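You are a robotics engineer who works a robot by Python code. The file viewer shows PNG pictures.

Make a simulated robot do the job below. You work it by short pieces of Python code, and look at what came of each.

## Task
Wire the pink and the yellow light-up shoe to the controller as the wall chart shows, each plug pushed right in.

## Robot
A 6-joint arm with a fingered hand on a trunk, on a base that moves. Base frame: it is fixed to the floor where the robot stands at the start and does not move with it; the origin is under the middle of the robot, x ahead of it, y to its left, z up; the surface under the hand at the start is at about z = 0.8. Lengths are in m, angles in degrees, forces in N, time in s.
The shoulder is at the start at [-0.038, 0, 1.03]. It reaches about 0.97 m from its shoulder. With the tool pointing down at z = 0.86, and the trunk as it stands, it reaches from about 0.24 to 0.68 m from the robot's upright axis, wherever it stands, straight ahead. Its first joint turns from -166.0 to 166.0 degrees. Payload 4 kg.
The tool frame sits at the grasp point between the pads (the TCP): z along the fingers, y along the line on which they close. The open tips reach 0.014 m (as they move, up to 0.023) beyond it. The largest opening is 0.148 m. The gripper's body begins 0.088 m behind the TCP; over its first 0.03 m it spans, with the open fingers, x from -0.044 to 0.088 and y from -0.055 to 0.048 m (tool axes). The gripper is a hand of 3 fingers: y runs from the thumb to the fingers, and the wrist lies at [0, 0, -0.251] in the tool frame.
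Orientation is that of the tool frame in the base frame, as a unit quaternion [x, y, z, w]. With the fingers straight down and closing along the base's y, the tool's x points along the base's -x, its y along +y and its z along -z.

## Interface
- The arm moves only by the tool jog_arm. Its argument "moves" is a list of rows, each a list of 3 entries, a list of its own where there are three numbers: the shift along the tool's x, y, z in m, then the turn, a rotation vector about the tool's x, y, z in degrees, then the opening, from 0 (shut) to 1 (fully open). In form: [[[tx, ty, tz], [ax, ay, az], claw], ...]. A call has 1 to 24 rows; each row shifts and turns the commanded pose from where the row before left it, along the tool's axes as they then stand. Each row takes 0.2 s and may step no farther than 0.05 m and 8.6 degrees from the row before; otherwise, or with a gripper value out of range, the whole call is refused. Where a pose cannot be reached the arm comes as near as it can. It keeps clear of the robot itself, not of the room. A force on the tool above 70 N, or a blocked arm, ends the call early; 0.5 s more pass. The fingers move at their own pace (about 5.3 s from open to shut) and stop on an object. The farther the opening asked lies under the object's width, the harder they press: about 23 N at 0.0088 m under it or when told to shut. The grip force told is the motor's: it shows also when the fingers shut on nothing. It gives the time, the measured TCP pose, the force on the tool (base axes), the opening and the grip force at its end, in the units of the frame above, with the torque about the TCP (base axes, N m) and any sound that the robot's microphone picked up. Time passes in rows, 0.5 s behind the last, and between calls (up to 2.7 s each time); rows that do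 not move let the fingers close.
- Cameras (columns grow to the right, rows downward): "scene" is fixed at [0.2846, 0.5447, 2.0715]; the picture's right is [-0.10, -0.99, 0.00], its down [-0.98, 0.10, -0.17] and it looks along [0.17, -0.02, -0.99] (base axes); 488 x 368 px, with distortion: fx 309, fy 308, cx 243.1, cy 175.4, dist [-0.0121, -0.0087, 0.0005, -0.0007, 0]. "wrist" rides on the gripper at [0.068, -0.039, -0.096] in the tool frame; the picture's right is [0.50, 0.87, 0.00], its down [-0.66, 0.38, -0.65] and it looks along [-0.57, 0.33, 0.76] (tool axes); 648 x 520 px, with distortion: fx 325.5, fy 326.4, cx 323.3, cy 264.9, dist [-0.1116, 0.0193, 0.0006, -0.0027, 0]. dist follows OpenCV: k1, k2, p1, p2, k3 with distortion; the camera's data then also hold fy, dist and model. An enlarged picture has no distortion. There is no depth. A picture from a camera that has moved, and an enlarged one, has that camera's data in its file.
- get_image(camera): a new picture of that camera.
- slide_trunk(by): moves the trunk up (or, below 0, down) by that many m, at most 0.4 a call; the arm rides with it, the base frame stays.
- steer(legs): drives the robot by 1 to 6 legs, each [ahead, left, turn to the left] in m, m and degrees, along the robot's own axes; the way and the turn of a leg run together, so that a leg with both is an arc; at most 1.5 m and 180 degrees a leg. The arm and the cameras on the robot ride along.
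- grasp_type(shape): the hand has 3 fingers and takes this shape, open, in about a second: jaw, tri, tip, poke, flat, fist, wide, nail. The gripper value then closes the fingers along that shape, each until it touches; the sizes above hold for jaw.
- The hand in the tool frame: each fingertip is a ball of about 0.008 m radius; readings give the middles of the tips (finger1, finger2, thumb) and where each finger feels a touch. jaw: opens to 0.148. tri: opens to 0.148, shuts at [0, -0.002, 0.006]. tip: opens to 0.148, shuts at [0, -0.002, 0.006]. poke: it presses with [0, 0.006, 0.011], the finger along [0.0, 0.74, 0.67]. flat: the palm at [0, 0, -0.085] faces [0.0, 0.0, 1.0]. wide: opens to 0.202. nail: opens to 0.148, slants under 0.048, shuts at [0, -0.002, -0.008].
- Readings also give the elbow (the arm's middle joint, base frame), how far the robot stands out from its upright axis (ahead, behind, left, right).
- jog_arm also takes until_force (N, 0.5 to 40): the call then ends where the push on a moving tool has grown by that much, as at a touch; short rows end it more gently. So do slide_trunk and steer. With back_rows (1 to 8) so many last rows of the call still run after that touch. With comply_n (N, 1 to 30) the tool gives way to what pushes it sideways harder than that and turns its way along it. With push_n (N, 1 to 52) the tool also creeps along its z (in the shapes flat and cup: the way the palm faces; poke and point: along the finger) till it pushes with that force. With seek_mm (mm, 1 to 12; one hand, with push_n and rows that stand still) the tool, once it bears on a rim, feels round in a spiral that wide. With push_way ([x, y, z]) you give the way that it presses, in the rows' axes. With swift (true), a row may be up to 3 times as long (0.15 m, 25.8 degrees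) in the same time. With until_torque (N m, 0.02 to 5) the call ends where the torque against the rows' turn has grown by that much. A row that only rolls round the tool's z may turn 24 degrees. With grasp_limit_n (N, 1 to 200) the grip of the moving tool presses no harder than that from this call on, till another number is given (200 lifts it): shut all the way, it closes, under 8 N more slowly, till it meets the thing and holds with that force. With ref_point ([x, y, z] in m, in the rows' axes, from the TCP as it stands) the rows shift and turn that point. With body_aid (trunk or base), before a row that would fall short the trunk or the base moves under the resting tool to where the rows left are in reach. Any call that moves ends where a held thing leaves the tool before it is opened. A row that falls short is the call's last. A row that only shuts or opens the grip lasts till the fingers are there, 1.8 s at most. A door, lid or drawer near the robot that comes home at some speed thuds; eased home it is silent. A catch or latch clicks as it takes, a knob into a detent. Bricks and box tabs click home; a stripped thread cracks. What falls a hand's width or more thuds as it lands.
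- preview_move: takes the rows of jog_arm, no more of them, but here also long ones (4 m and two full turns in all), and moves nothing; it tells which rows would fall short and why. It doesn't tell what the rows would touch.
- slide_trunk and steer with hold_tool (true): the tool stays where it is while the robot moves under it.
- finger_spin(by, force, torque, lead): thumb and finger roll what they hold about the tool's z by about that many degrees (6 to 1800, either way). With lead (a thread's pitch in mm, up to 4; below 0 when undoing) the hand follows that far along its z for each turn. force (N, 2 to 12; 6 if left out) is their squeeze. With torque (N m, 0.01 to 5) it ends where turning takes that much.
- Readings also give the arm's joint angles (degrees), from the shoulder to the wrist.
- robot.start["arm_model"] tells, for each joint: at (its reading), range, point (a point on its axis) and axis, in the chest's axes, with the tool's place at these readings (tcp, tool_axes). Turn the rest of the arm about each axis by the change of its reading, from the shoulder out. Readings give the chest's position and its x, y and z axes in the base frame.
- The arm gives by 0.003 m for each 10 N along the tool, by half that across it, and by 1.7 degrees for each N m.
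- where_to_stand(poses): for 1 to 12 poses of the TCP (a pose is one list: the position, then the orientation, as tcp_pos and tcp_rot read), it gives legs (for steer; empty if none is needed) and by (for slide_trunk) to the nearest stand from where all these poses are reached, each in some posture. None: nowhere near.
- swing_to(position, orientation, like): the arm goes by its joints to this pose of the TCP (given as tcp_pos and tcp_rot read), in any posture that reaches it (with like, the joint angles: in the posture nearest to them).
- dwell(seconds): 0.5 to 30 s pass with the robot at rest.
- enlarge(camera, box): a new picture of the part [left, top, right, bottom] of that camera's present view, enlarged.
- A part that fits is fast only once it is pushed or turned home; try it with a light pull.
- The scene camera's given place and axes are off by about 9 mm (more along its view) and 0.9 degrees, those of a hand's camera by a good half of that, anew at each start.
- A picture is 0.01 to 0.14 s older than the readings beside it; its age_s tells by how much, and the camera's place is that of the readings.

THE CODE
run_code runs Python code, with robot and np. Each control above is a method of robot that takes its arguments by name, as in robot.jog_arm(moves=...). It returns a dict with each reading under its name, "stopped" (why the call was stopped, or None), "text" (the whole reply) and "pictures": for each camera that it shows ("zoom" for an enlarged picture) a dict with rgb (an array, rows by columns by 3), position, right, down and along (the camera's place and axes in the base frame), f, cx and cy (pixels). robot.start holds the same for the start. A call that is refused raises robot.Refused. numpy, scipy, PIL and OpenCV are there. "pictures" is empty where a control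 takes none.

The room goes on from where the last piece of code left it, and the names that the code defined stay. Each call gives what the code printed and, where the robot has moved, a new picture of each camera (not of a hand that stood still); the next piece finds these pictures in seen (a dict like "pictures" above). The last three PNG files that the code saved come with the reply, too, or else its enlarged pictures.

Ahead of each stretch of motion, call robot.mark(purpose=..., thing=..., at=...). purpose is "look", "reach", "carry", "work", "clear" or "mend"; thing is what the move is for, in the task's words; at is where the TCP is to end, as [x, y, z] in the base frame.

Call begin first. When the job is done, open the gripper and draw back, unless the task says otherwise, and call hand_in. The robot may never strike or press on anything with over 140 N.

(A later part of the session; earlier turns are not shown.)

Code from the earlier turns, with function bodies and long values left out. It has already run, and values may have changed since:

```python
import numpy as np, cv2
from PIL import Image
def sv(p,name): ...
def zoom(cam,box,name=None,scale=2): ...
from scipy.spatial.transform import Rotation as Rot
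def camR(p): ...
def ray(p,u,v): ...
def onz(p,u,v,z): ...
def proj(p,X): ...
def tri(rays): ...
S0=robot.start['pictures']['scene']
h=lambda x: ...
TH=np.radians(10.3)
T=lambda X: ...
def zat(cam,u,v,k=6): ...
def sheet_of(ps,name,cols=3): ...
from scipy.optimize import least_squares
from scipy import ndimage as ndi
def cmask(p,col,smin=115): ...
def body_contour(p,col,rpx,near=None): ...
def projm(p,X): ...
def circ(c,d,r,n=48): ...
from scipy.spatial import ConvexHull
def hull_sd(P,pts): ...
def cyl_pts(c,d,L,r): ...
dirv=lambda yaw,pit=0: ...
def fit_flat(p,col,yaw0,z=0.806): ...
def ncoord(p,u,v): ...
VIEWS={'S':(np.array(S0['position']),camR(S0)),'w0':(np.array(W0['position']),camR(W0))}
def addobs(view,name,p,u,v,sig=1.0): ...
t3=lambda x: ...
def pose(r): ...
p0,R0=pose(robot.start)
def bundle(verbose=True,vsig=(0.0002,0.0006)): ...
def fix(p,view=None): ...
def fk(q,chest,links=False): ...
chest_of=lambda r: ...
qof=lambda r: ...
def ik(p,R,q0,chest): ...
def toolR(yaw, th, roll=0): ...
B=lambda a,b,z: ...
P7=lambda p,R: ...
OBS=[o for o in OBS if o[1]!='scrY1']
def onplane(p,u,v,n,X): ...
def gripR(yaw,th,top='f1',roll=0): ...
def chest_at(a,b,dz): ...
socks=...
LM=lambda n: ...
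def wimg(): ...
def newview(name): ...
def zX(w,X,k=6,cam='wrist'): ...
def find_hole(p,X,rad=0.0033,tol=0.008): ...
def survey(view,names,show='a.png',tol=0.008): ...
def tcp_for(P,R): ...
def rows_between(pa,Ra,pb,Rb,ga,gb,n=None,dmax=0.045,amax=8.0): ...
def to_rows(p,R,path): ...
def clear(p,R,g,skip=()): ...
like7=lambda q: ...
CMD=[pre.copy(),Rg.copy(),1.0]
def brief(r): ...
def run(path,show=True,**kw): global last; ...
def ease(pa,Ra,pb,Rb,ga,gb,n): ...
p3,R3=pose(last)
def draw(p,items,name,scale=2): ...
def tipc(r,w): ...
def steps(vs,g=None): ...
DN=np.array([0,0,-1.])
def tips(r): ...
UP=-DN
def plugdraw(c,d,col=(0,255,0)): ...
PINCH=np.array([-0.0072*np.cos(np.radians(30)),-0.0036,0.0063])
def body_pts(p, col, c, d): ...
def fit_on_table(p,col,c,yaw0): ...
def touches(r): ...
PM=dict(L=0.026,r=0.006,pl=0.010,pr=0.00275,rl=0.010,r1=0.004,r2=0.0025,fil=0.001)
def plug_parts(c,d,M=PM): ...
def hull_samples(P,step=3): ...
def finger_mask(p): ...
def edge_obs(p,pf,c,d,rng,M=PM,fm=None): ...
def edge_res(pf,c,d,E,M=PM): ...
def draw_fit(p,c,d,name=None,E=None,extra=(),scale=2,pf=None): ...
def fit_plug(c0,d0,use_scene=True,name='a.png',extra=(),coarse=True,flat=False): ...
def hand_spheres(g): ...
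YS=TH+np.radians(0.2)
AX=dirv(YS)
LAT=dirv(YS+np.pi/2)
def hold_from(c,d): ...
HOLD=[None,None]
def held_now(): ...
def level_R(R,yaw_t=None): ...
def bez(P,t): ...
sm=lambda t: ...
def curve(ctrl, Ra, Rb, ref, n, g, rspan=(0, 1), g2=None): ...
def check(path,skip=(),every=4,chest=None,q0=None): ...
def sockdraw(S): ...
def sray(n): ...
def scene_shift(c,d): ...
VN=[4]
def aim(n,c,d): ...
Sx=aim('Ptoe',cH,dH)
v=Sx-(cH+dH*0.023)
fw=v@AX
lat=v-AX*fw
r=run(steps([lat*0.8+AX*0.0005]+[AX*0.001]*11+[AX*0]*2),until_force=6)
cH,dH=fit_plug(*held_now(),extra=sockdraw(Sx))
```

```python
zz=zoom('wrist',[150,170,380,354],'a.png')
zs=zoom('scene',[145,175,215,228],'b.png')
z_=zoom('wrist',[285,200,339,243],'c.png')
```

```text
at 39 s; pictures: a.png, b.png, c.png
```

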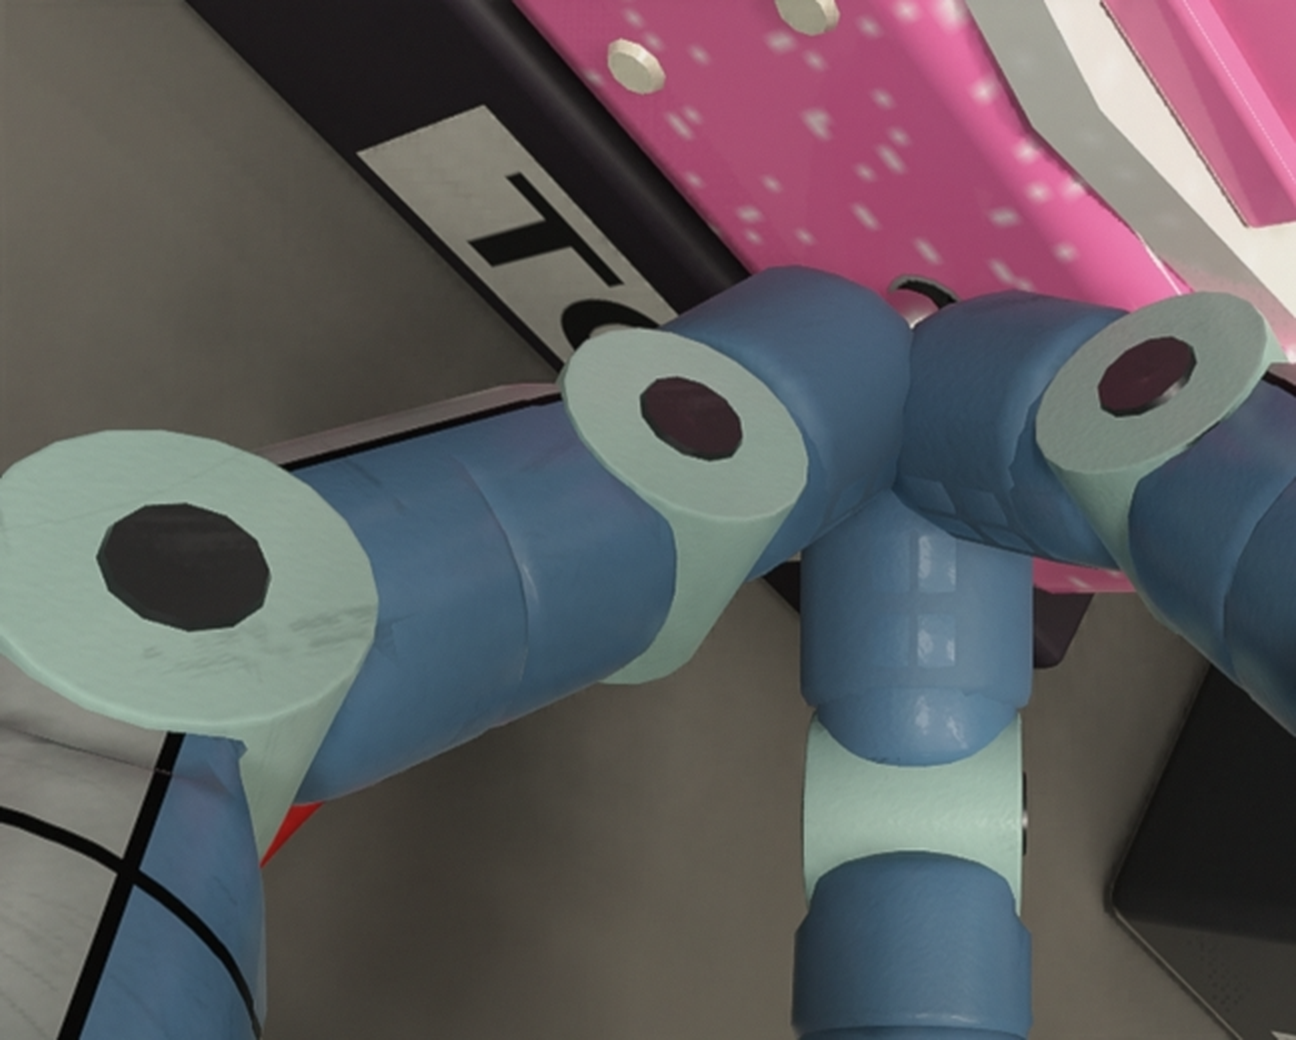

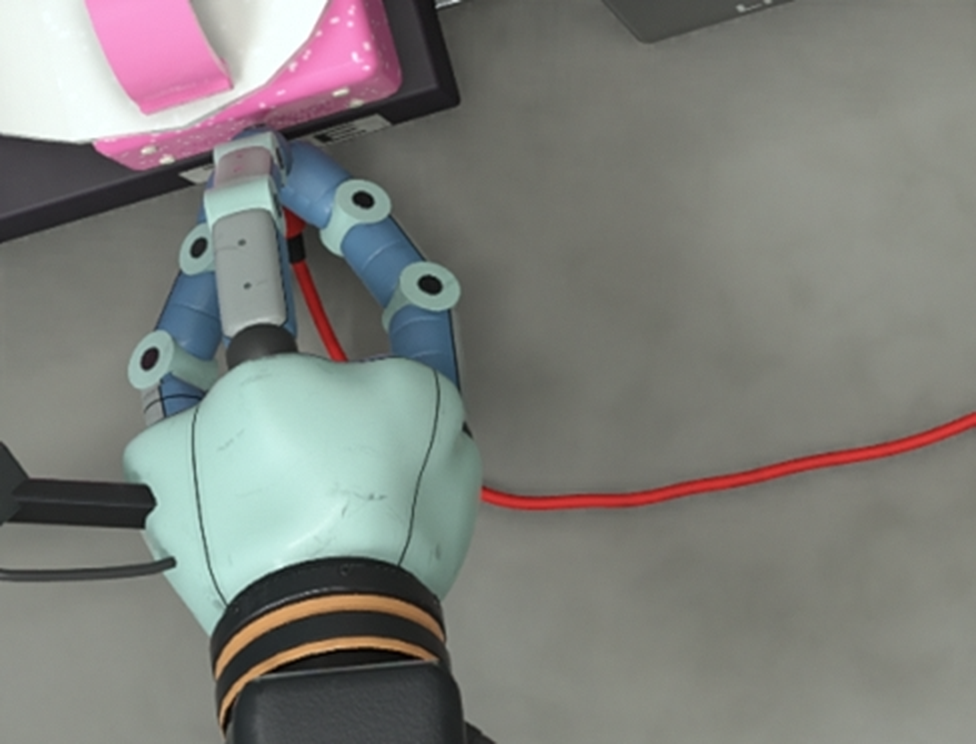

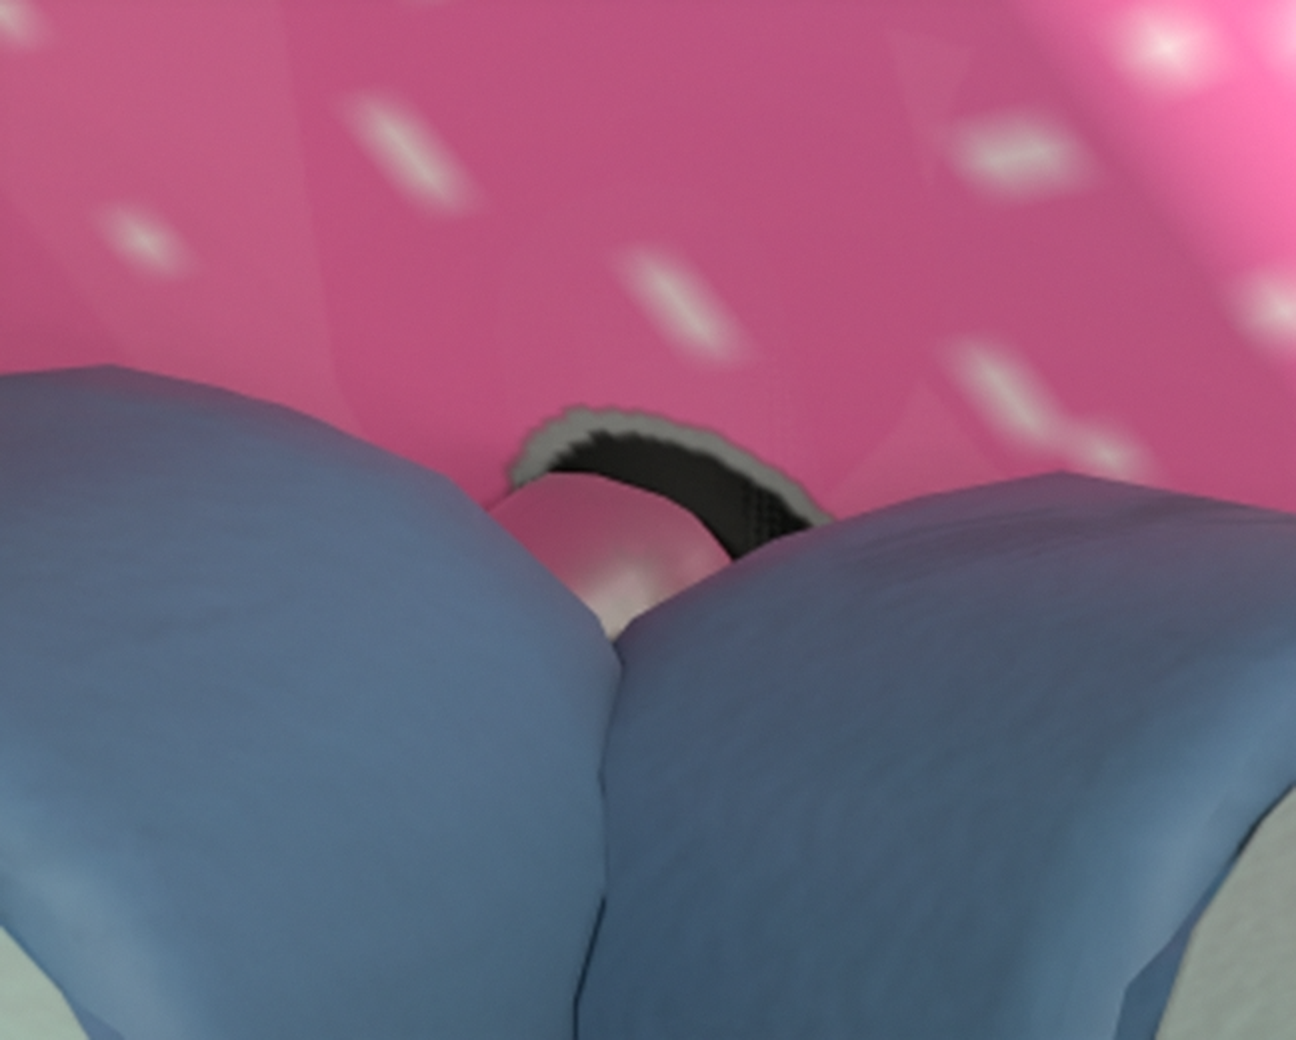

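```python
w=wimg()
cams=[VIEWS['w4'],VIEWS['w5'],(np.array(w['position']),camR(w))]
tcps=[B(0.592,0.7199,0.8639),B(0.6024,0.7224,0.8655),B(0.614,0.7189,0.8645)]
for (cp,cR),t in zip(cams,tcps): print(T(cp),'cam-tcp',T(cp-t),'rot',Rot.from_matrix(cR@cams[0][1].T).as_rotvec(degrees=True).round(3))
print('start',R0.T@(VIEWS['w0'][0]-p0),R3.T@(VIEWS['w3'][0]-p3))
# the socket's far rim in this view
draw(z_,sockdraw(Sx),'a.png')
o,dd=ray(fix(zs),h(297),h(261));tipP=Sx+B(0.0005,0.0006,-0.0005)
for s in np.arange(1.25,1.30,0.004):
    X=o+dd*s;v=tipP-X;print(T(X),round(np.linalg.norm(v),4),np.degrees([np.arctan2(v[1],v[0])-TH,np.arcsin(v[2]/np.linalg.norm(v))]).round(1))
```

```text
[0.5298 0.7847 0.9497] cam-tcp [-0.0622  0.0648  0.0858] rot [0. 0. 0.]
[0.5397 0.7867 0.9513] cam-tcp [-0.0627  0.0643  0.0858] rot [-0.216 -0.015 -0.027]
[0.5502 0.7847 0.9507] cam-tcp [-0.0638  0.0658  0.0862] rot [-0.195 -0.009  0.071]
start [ 0.0678 -0.0394 -0.0969] [ 0.0666 -0.0383 -0.0971]
[0.5911 0.7168 0.87  ] 0.0465 [  5.9 -19.5]
[0.5918 0.7176 0.8662] 0.0446 [  5.  -15.2]
[0.5925 0.7183 0.8623] 0.043 [  4.1 -10.4]
[0.5932 0.719  0.8584] 0.0418 [ 3.1 -5.4]
[0.5939 0.7198 0.8545] 0.0409 [ 2.2 -0.1]
[0.5946 0.7205 0.8507] 0.0403 [1.2 5.4]
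[0.5953 0.7212 0.8468] 0.0402 [ 0.1 11. ]
[0.5959 0.722  0.8429] 0.0405 [-1.  16.6]
[0.5966 0.7227 0.8391] 0.0411 [-2.1 22.1]
[0.5973 0.7234 0.8352] 0.0421 [-3.2 27.3]
[0.598  0.7242 0.8313] 0.0435 [-4.4 32.2]
[0.5987 0.7249 0.8274] 0.0452 [-5.7 36.8]
[0.5994 0.7256 0.8236] 0.0472 [-6.9 41. ]
at 39 s; pictures: a.png
```

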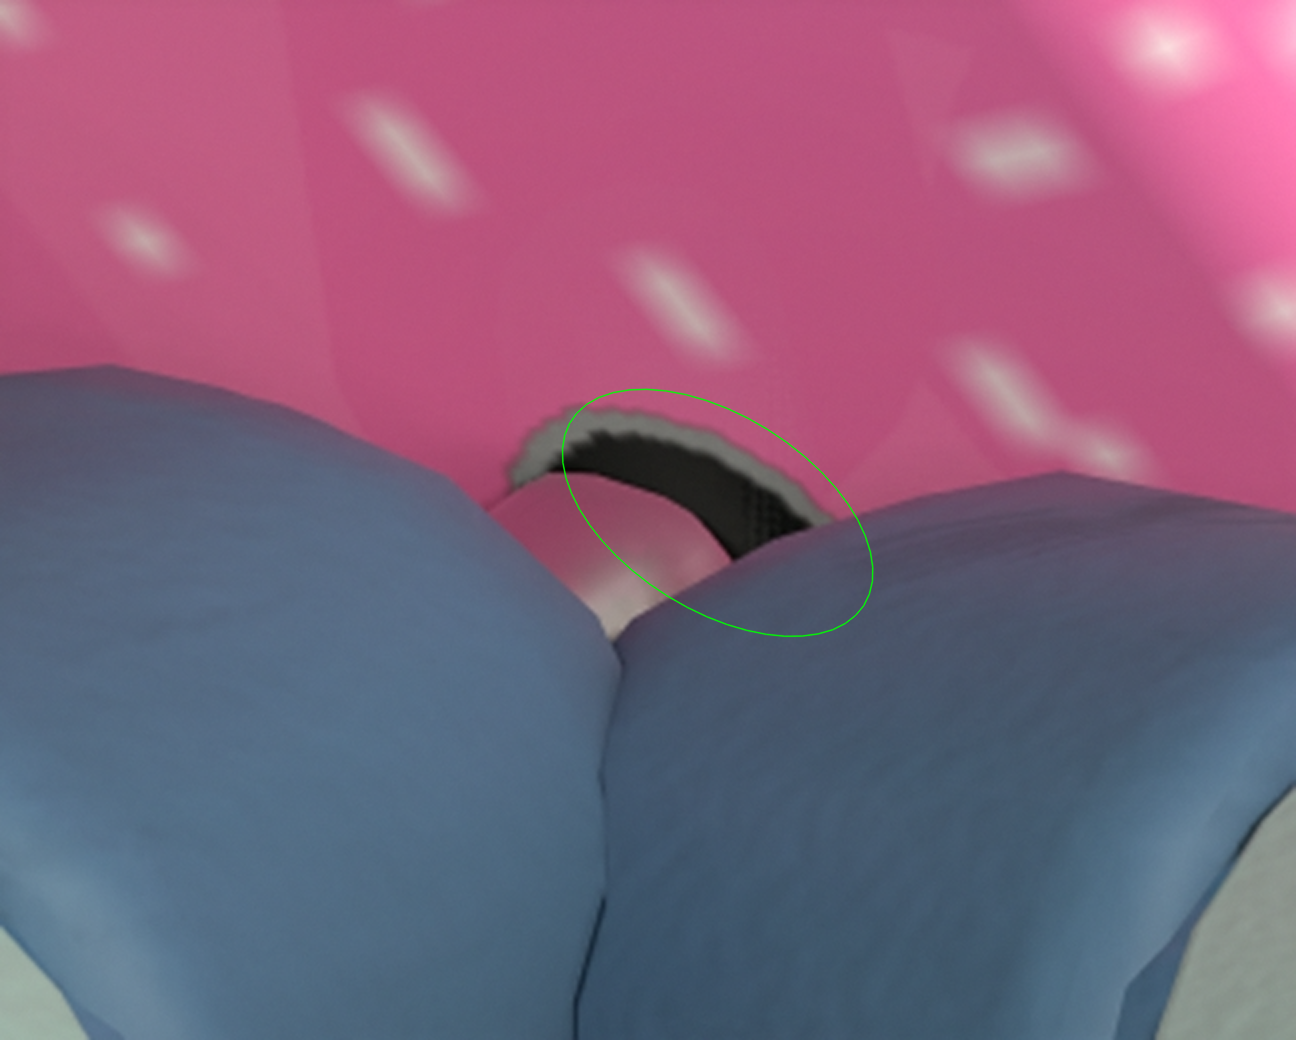

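```python
Rg=gripR(YS-np.radians(4),80)
Pp=B(0.609,0.7232,0.853)
robot.mark(purpose='mend',thing='red lead plug, gripped anew',at=[float(x) for x in tcp_for(B(0.612,0.7236,0.835),Rg)])
P0=CMD[0]+CMD[1]@PINCH
path=curve([P0,P0+B(-0.008,0,0.003),Pp+B(-0.002,0,0.004),Pp],CMD[1],Rg,PINCH,9,0.0)
path=[(p,R,[0,0.05,0.12,0.2,0.22,0.22,0.22,0.22,0.22][i]) for i,(p,R,g) in enumerate(path)]
check(path)
r=run(path);print(tips(r),touches(r))
d0=dirv(TH-np.radians(6),np.radians(38))
cH,dH=fit_plug(tipP-d0*0.023,d0,extra=sockdraw(Sx))
```

```text
rows 9 step 0.003 3.4 ikerr 0.0 margin [133.  76.  29. 125.  42. 124.] min|J5| 42 max dq 5 end [-31.  42. 117.  36. -73.  48.] clear (0.0046, 'tip0', 'Ptoe') at row 0
clock: 41.4
tcp_pos: [0.4653, 0.8183, 0.8587]
tcp_rot: [0.729, 0.241, 0.628, 0.127]
force: [-0.7, 0.0, -0.3]
wrist_torque: [0.02, 0.01, 0.04]
grip_width: 0.0324
finger_force: 0.1
fingertips: [[0.0207, 0.0125, 0.0062], [-0.0208, 0.0121, 0.0061], [-0.0001, -0.024, 0.0057]]
joint angles: [-30.5, 42.0, 0.0, 116.9, 35.0, -72.9, 48.9]
joints allow a turn about the tool's z of: [120.0, -220.0]
stopped: None | T [0.6041 0.7219 0.8587] err mm [ 0.1 -1.6 -2.5] deg [0.23 0.34 0.31] F [-0.7  0.1 -0.3]
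[[0.6145 0.7207 0.8814]
 [0.6067 0.7009 0.8457]
 [0.6088 0.7425 0.8459]] []
wrist: c [0.6169 0.7222 0.8421] yaw -5.2 pitch 34.6 tip [0.6357 0.7205 0.8551] inl 307
both : c [0.6169 0.7222 0.842 ] yaw -5.2 pitch 34.5 tip [0.6357 0.7205 0.8551] inl 304 scene shift [0.0003 0.001 ]
at 41 s; pictures: scene, wrist, a.png
```

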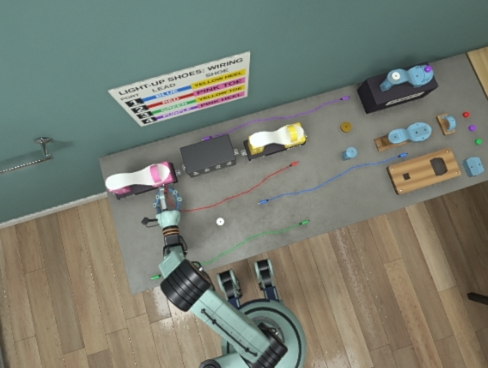

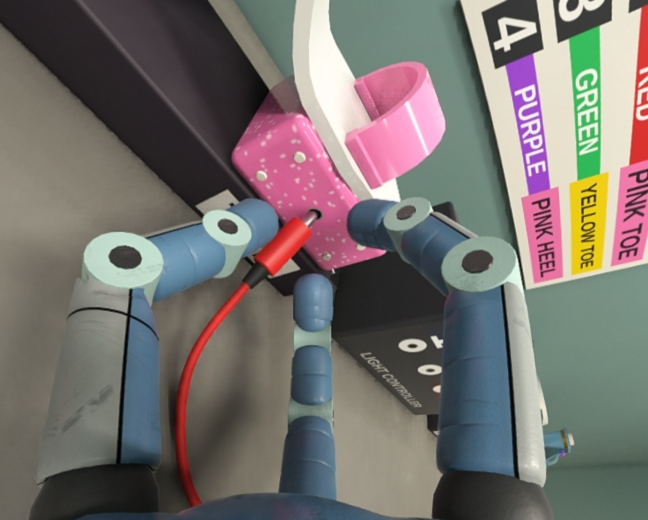

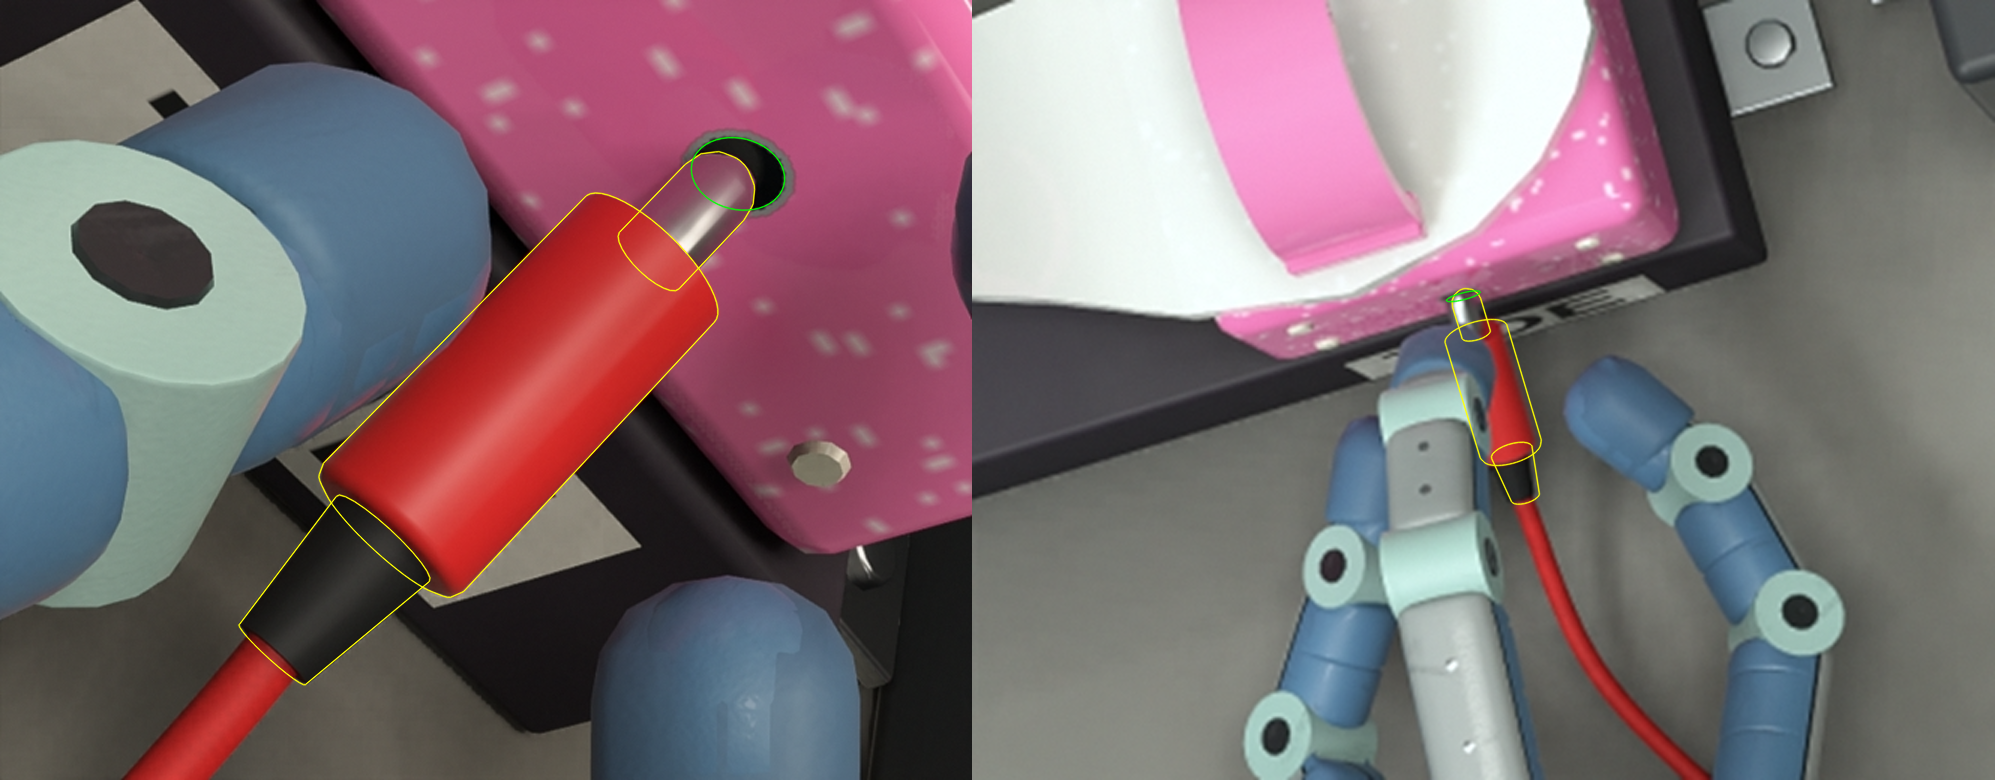

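```python
CT=np.array([0.0676,-0.039,-0.0964])
RC=np.stack([[0.5,0.8660254,0],[-0.654654,0.377964,-0.654654],[-0.566947,0.327327,0.755929]],1)
def campose(w=None):
    w=w or wimg();R=camR(w)@RC.T;u,s,vt=np.linalg.svd(R);R=u@vt
    return np.array(w['position'])-R@CT,R
pc,Rc=campose();print('cam-cmd',T(pc-CMD[0]),Rot.from_matrix(Rc@CMD[1].T).as_rotvec(degrees=True))
nrm=UP-dH*(UP@dH);nrm/=np.linalg.norm(nrm)
tgt=cH-dH*0.007-nrm*0.003;v=tgt-(pc+Rc@PINCH);print(T(tgt),T(v))
path=ease(CMD[0],CMD[1],CMD[0]+v,CMD[1],0.22,0.22,5);check(path)
r=run(path,show=False)
r=run(steps([DN*0]*3,g=0.0),grasp_limit_n=6);print(tips(r),touches(r))
cH,dH=fit_plug(cH,dH,extra=sockdraw(Sx))
```

```text
cam-cmd [ 0.0002 -0.001  -0.0019] [0.2611 0.3259 0.1475]
[0.6128 0.7226 0.8356] [ 0.0036  0.0003 -0.0155]
rows 5 step 0.005 0.0 ikerr 0.0 margin [133.  74.  30. 128.  41. 123.] min|J5| 73 max dq 1 end [-30.  44. 115.  35. -74.  49.] clear (0.0071, 'tip2', 'Pplinth') at row 4
stopped: None | T [0.6077 0.7221 0.8453] err mm [ 0.  -1.8 -0.4] deg [ 0.17 -0.2   0.21] F [ 0.5 -0.1 -0.3]
clock: 44.8
tcp_pos: [0.4689, 0.8189, 0.8457]
tcp_rot: [0.726, 0.239, 0.631, 0.13]
force: [0.4, 0.2, 1.6]
mean force: [0.0, 0.1, 0.36]
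wrist_torque: [0.0, 0.01, -0.01]
grip_width: 0.0122
finger_force: 5.3
fingertips: [[0.0105, 0.0073, 0.0063], [-0.0107, 0.006, 0.0062], [-0.0004, -0.0135, 0.0052]]
touch: [[0.0079, 0.0052, 0.0111], [-0.0083, 0.0025, 0.0045], [-0.0027, -0.0081, 0.0045]]
joint angles: [-30.1, 44.7, 0.0, 115.3, 34.4, -74.2, 49.5]
joints allow a turn about the tool's z of: [120.0, -220.0]
stopped: None | T [0.6078 0.7219 0.8457] err mm [ 0.1 -2.   0. ] deg [ 0.16 -0.24  0.06] F [0.4 0.1 1.6]
[[0.616  0.7202 0.8572]
 [0.6121 0.711  0.8384]
 [0.6124 0.7331 0.8379]] [array([0.6202, 0.7205, 0.8531]), array([0.6108, 0.7154, 0.8391]), array([0.6115, 0.7273, 0.8387])]
wrist: c [0.6154 0.7216 0.8431] yaw -2.7 pitch 33.0 tip [0.6347 0.7207 0.8556] inl 139
both : c [0.6158 0.7213 0.8429] yaw -2.4 pitch 33.1 tip [0.635  0.7205 0.8554] inl 135 scene shift [ 0.0005 -0.0001]
at 45 s; pictures: scene, wrist, a.png
```

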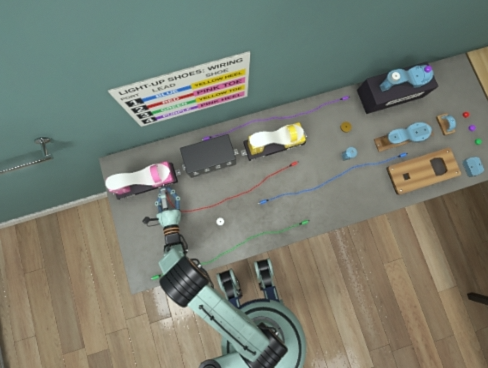

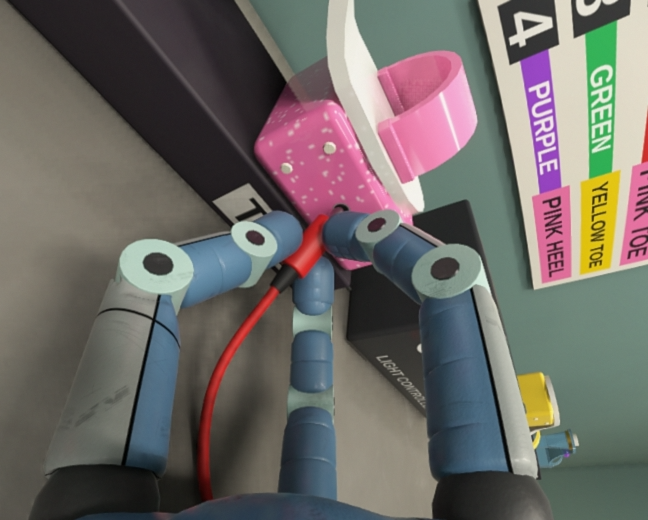

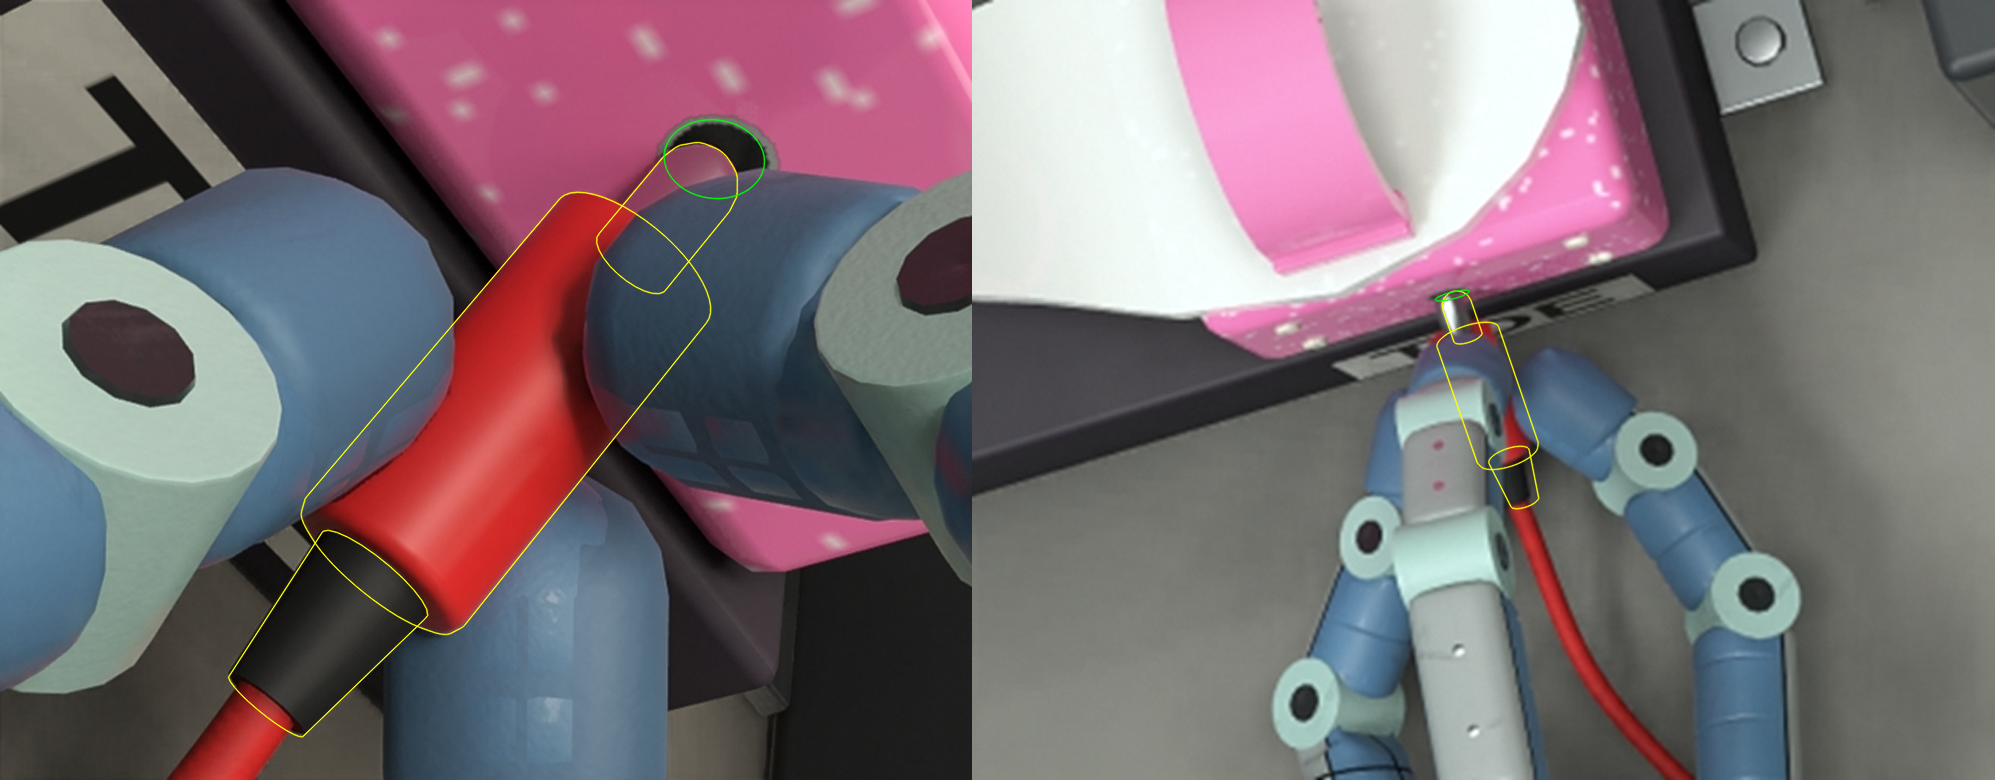

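```python
def hold_from(c,d):
    p,R=campose();HOLD[:]=[R.T@(c-p),R.T@d]
def held_now():
    p,R=campose();return p+R@HOLD[0],R@HOLD[1]
def cmd_for_tip(X):
    # commanded pose that puts the held plug level, on the sockets' axis, with its tip at X
    p,R=campose();Rb=level_R(R);tipT=HOLD[0]+HOLD[1]*0.023
    return CMD[0]+(X-Rb@tipT-p),Rb@R.T@CMD[1],tipT
hold_from(cH,dH)
pb,Rb,tipT=cmd_for_tip(Sx-AX*0.005)
robot.mark(purpose='carry',thing='red lead plug to the pink toe',at=[float(x) for x in pb])
a0=CMD[0]+CMD[1]@tipT;a1=pb+Rb@tipT
path=curve([a0,a1+DN*0.001,a1],CMD[1],Rb,tipT,10,0.0);check(path)
r=run(path,grasp_limit_n=14);print(tips(r),touches(r))
cH,dH=fit_plug(*held_now(),extra=sockdraw(Sx))
```

```text
rows 10 step 0.003 4.9 ikerr 0.0 margin [134.  73.  30. 100.  41. 122.] min|J5| 27 max dq 7 end [-27.  28. 111.  64. -27.  14.] clear (0.0084, 'tip2', 'Pplinth') at row 0
clock: 47.2
tcp_pos: [0.4609, 0.8186, 0.8604]
tcp_rot: [0.863, 0.311, 0.39, 0.078]
force: [-1.3, -0.4, -0.8]
wrist_torque: [0.01, -0.03, 0.03]
grip_width: 0.0118
finger_force: 14.0
fingertips: [[0.0098, 0.0062, 0.0054], [-0.0108, 0.0053, 0.0045], [-0.0004, -0.0135, 0.0052]]
touch: [[0.0081, 0.0053, 0.0125], [-0.008, 0.0013, 0.0049], [-0.0015, -0.0076, 0.0055]]
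joint angles: [-27.3, 27.8, 0.0, 110.9, 63.0, -26.8, 15.0]
joints allow a turn about the tool's z of: [160.0, -180.0]
stopped: None | T [0.5998 0.723  0.8604] err mm [-0.7  0.1 -1.3] deg [-0.04  0.03 -0.01] F [-1.4 -0.2 -0.8]
[[0.6117 0.7224 0.8652]
 [0.5984 0.7129 0.8526]
 [0.599  0.7344 0.8515]] [array([0.6156, 0.7222, 0.8589]), array([0.599 , 0.7178, 0.8525]), array([0.6005, 0.7287, 0.8528])]
wrist: c [0.6049 0.7231 0.856 ] yaw -1.3 pitch -2.7 tip [0.6279 0.7226 0.8549] inl 124
both : c [0.605  0.723  0.8558] yaw -1.2 pitch -2.6 tip [0.628  0.7225 0.8548] inl 127 scene shift [-0.0001 -0.0008]
at 47 s; pictures: scene, wrist, a.png
```

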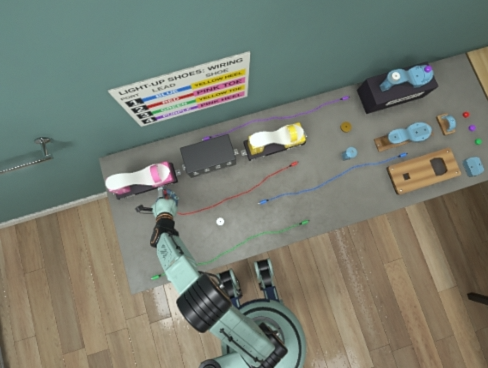

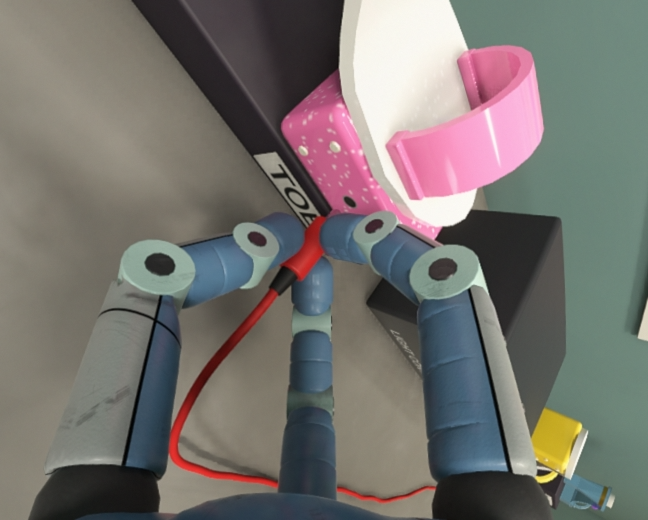

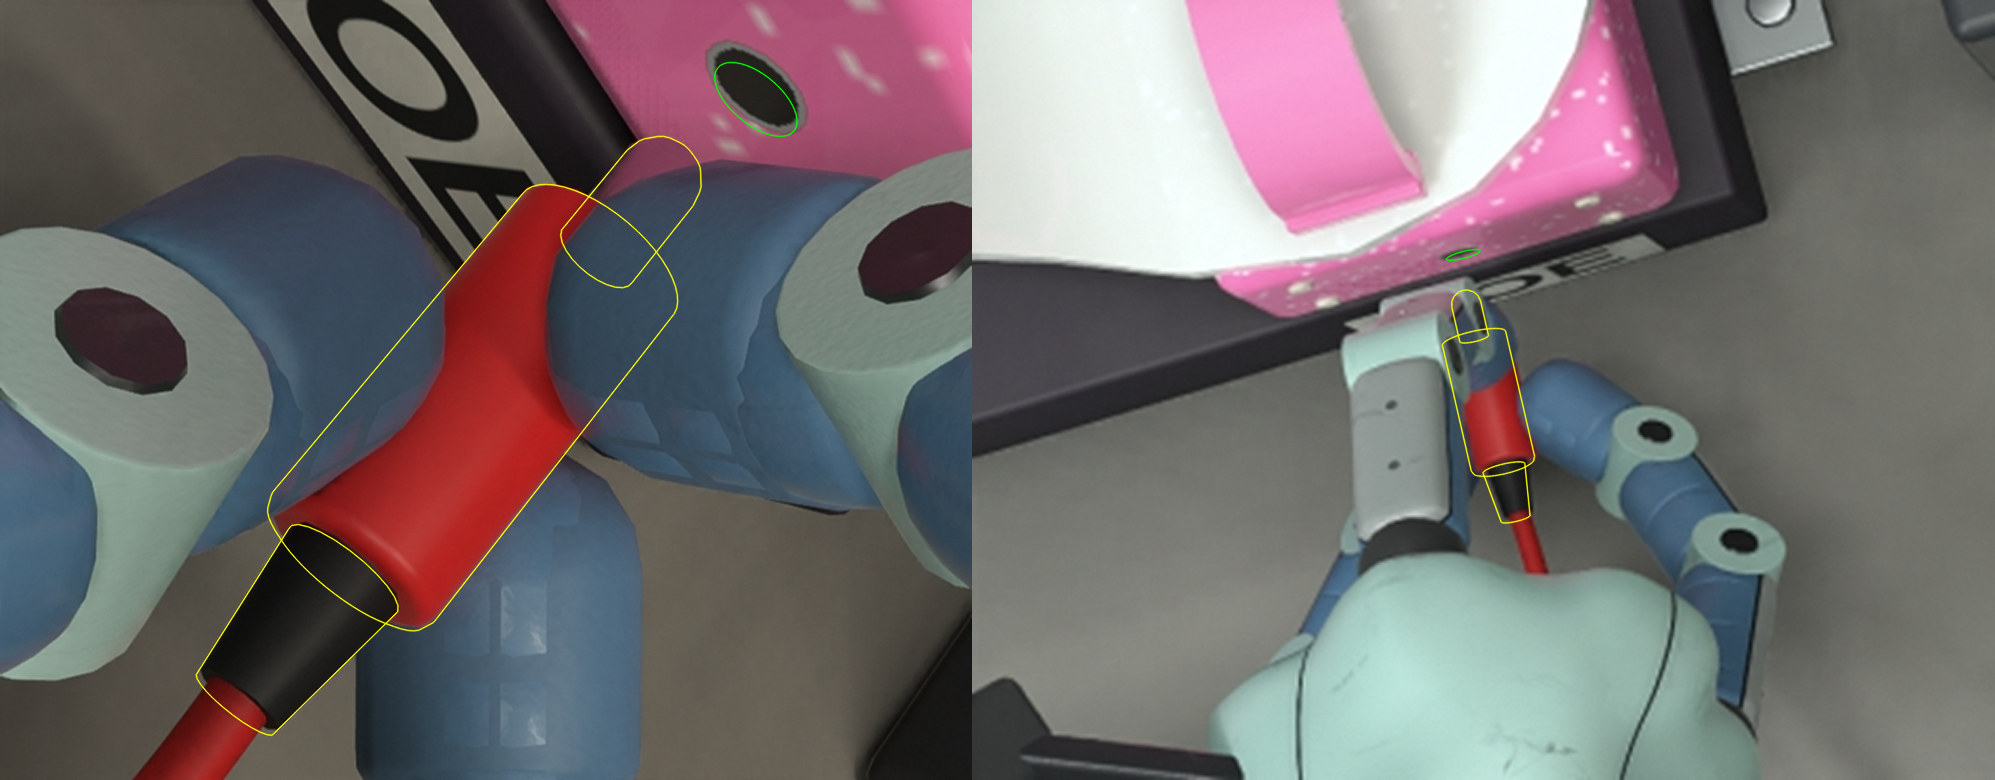

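```python
W6,Z6=survey('w6',['Ptoe'],show=None,tol=0.004)
bundle(False,vsig=(0.0005,0.001));print({n:T(LM(n)) for n in socks})
def hole_shift(n,w,c=None,d=None):
    # how far the hole appears from its map place, across the line of sight
    S=LM(n);p=zX(w,S);pf=fix(p);b=find_hole(p,S,tol=0.004)
    if b:
        o,dr=ray(pf,*b[0]);return o+dr*((S-o)@dr)-S,'whole'
    g=cv2.GaussianBlur(p['rgb'].max(2).astype(np.float32),(0,0),0.8);fm=finger_mask(p).astype(bool)
    if c is not None:
        for X in plug_parts(c,d):
            P=projm(pf,X);m=np.zeros(g.shape,np.uint8);cv2.fillConvexPoly(m,np.round(P[ConvexHull(P).vertices]).astype(np.int32),1);fm|=cv2.dilate(m,np.ones((5,5),np.uint8))>0
    Pi,Po=projm(pf,circ(S,AX,0.00295,90)),projm(pf,circ(S,AX,0.00345,90));best=(-1,0,0);g=np.minimum(g,110)
    for du in np.arange(-35,35.1,0.5):
        for dv in np.arange(-35,35.1,0.5):
            a=np.round(Pi+[du,dv]).astype(int);b=np.round(Po+[du,dv]).astype(int)
            ok=~(fm[a[:,1],a[:,0]]|fm[b[:,1],b[:,0]]);s=((g[b[:,1],b[:,0]]-g[a[:,1],a[:,0]])*ok).sum()
            if s>best[0]:best=(s,du,dv)
    o,dr=ray(pf,*(projm(pf,S)+best[1:]));return o+dr*((S-o)@dr)-S,'part %.0f'%best[0]
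def fit_rel(n,c0,d0,name='a.png',hole=True):
    c0,d0=fit_plug(c0,d0,use_scene=False,name=None)
    S=LM(n);w=wimg();sw,how=hole_shift(n,w,c0,d0) if hole else (np.zeros(3),'none')
    so,sd=sray(n);ss=so+sd*((S-so)@sd)-S
    zw=zat('wrist',*proj(fix(w),c0+d0*0.006),k=4.2);pfw=fix(zw);pfw['position']=pfw['position']-sw;fm=finger_mask(zw)
    zs=zat('scene',*proj(fix(S0),c0),k=10);pfs=fix(zs);pfs['position']=pfs['position']-ss;fms=finger_mask(zs)
    los=S-pfw['position'];los/=np.linalg.norm(los)
    x0=np.r_[c0-sw,np.arctan2(d0[1],d0[0]),np.arcsin(d0[2]),0];x=x0.copy()
    for rng in (4,3,2):
        Ew=edge_obs(zw,pfw,x[:3]+los*x[5],dirv(*x[3:5]),rng,PM,fm);Es=edge_obs(zs,pfs,x[:3],dirv(*x[3:5]),rng,PM,fms)
        def f(x):
            o=[edge_res(pfw,x[:3]+los*x[5],dirv(*x[3:5]),Ew),np.repeat(x[5]/0.0025,10)]
            if sum(len(e) for e in Es):o.append(0.7*edge_res(pfs,x[:3],dirv(*x[3:5]),Es))
            return np.concatenate(o)
        x=least_squares(f,x,loss='cauchy',f_scale=0.6,x_scale=[1e-3]*3+[.03,.03,1e-3],max_nfev=30).x
    c,d=x[:3],dirv(*x[3:5]);v=S-(c+d*0.023)
    print('hole',how,(sw*1000).round(1),'los %.1f'%(x[5]*1000),'scene pts',[len(e) for e in Es],'| socket-tip mm (fwd,left,up)',(np.array([v@AX,v@LAT,v[2]])*1000).round(1),'yaw %.1f pitch %.1f'%(np.degrees(x[3]-YS),np.degrees(x[4])))
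    if name:
        q=dict(pfw);q['position']=pfw['position']-los*x[5]
        a=draw_fit(zw,c,d,extra=sockdraw(S),scale=1.5,pf=q);b=draw_fit(zs,c,d,extra=sockdraw(S),scale=780/zs['rgb'].shape[0],pf=pfs)
        Image.fromarray(np.hstack([a,b[:780]])).save(name)
    hold_from(c+sw+los*x[5],d)
    return v,d
v,dH=fit_rel('Ptoe',cH,dH)
```

```text
Ptoe off mm 0.7 axes [0.0017 0.0034]
rms 0.3 bad []
S [-0.0024 -0.0003 -0.009   0.0058  0.0185  0.0085] W [ 0.0047 -0.0021 -0.0041 -0.0052 -0.001  -0.0089] +- [0.0006 0.0006 0.0006 0.0017 0.0013 0.0013] zt 0.8003 0.0003
{'Pheel': array([0.6481, 0.882 , 0.854 ]), 'Ptoe': array([0.6346, 0.7214, 0.8545]), 'p1': array([0.6361, 0.5844, 0.854 ]), 'p2': array([0.6362, 0.5383, 0.8542]), 'p3': array([0.6366, 0.4922, 0.8541]), 'p4': array([0.6369, 0.4461, 0.8541]), 'Yheel': array([0.6511, 0.3211, 0.8548]), 'Ytoe': array([0.6384, 0.1611, 0.8544])}
wrist: c [0.6047 0.7238 0.856 ] yaw -1.3 pitch -2.6 tip [0.6276 0.7232 0.855 ] inl 121
hole whole [0.2 0.3 0. ] los -2.2 scene pts [34, 13, 14] | socket-tip mm (fwd,left,up) [ 6.  -0.4  1.4] yaw -1.5 pitch -2.6
at 47 s; pictures: a.png
```

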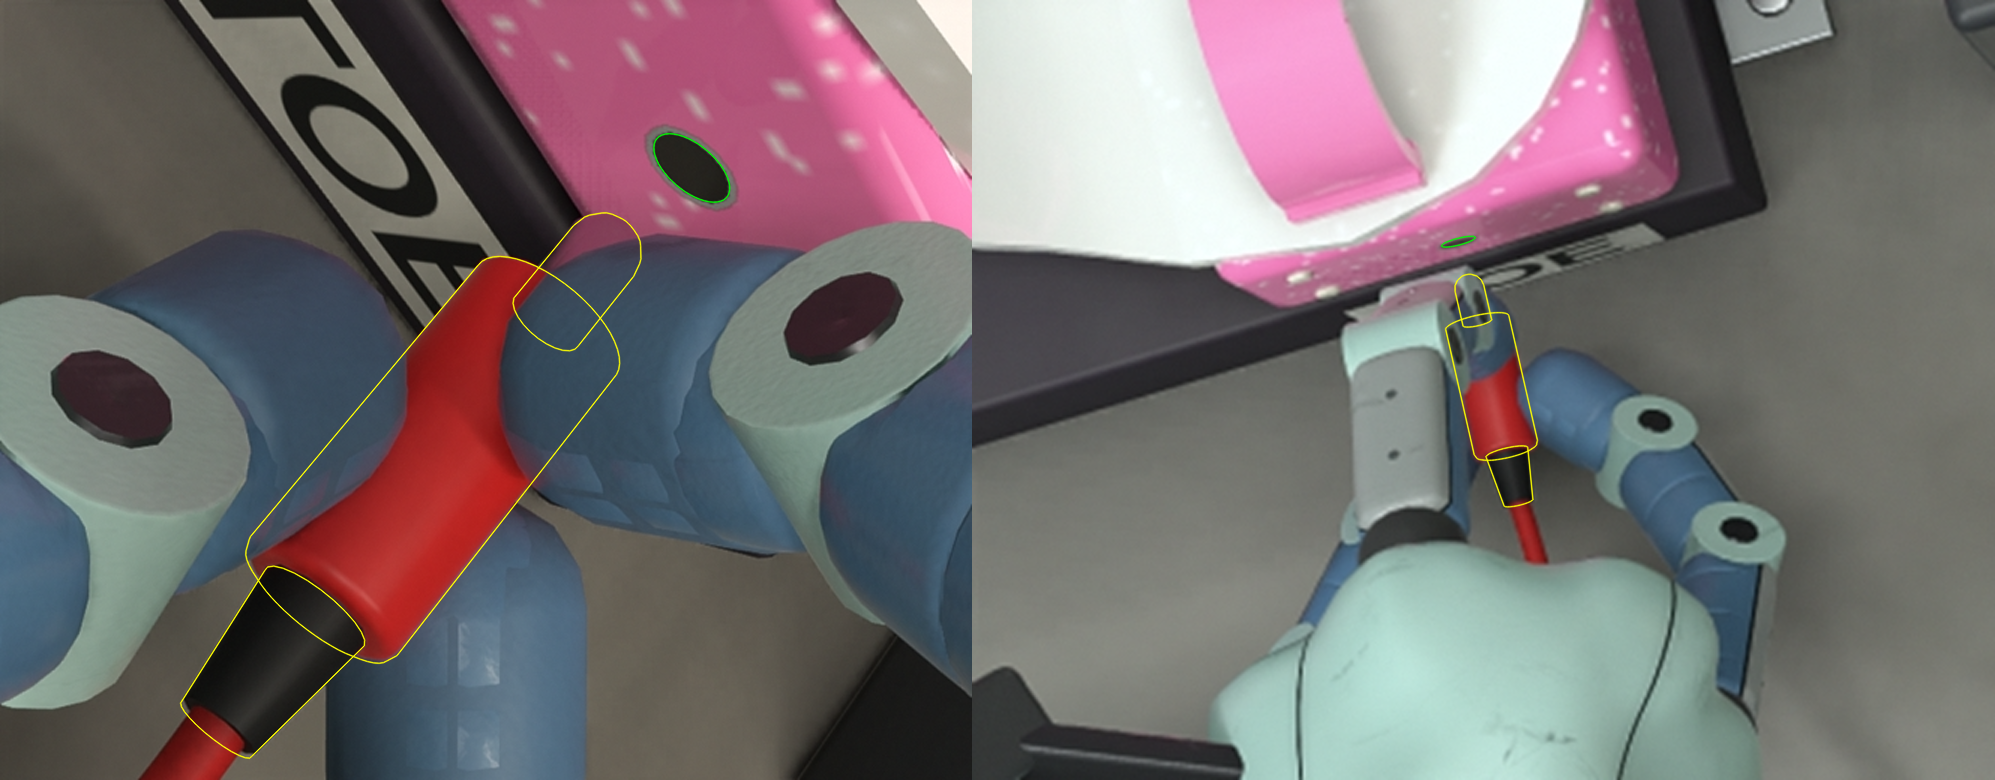

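```python
def scene_hole(n):
    S=LM(n);p=zat('scene',*proj(fix(S0),S),k=12);pf=fix(p);g=p['rgb'].max(2).astype(float)
    g=np.minimum(g,np.percentile(g[166:206,214:274],60)) if n[0]!='p' else g
    U=lambda rs:np.vstack([projm(pf,circ(S,AX,r_,60)) for r_ in rs])
    Pi,Po=U([0.001,0.002,0.0028]),U([0.0045,0.0055,0.0065])
    val=lambda P,x:ndi.map_coordinates(g,[(P+x)[:,1],(P+x)[:,0]],order=1).mean()
    best=min((val(Pi,[a,b])-val(Po,[a,b]),a,b) for a in np.arange(-6,6.01,0.2) for b in np.arange(-5,5.01,0.2))
    return p,projm(pf,S)+best[1:],best
ps=[]
for n in socks:
    p,uv,best=scene_hole(n);o,d_=ray(fix(p),*uv);so,sd=sray(n)
    print(n,np.round(best,1),'change mm',(T((d_-sd)*1.27)*1000).round(2))
    if best[0]<-40:
        OBS[:]=[o_ for o_ in OBS if not(o_[0]=='S' and o_[1]==n)];addobs('S',n,p,*uv,1.0)
    im=p['rgb'].copy();cv2.drawMarker(im,tuple(int(round(x)) for x in uv),(0,255,0),0,7,1);p['draw']=im;ps.append(p)
sheet_of(ps,'b.png',4)
bundle(False,vsig=(0.0005,0.001))
v,dH=fit_rel('Ptoe',cH,dH)
```

```text
Pheel [-117.     1.     1.8] change mm [-0.32  0.17 -0.02]
Ptoe [-81.   -0.8   1. ] change mm [-0.25  0.43  0.03]
p1 [-99.4  -0.2   2.4] change mm [-0.76  0.17 -0.15]
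p2 [-98.6  -0.8   2.2] change mm [-0.64  0.45 -0.12]
p3 [-98.5  -0.2   1.6] change mm [-0.58 -0.08 -0.12]
p4 [-96.4  -0.8   2.2] change mm [-0.76  0.15 -0.17]
Yheel [-98.7  -0.8   0.8] change mm [-0.12  0.07 -0.04]
Ytoe [-87.1   1.4   1.4] change mm [-0.34 -0.59  0.09]
rms 0.32 bad []
S [-0.0017 -0.0013 -0.0088  0.005   0.018   0.0088] W [ 0.0046 -0.0021 -0.004  -0.0051 -0.0007 -0.0088] +- [0.0006 0.0006 0.0006 0.0017 0.0013 0.0013] zt 0.8003 0.0003
wrist: c [0.6046 0.7237 0.8559] yaw -1.4 pitch -2.6 tip [0.6276 0.7232 0.8549] inl 120
hole whole [0.2 0.3 0. ] los 1.0 scene pts [32, 14, 8] | socket-tip mm (fwd,left,up) [ 7.6 -2.  -0.9] yaw -1.6 pitch -2.7
at 47 s; pictures: b.png, a.png
```

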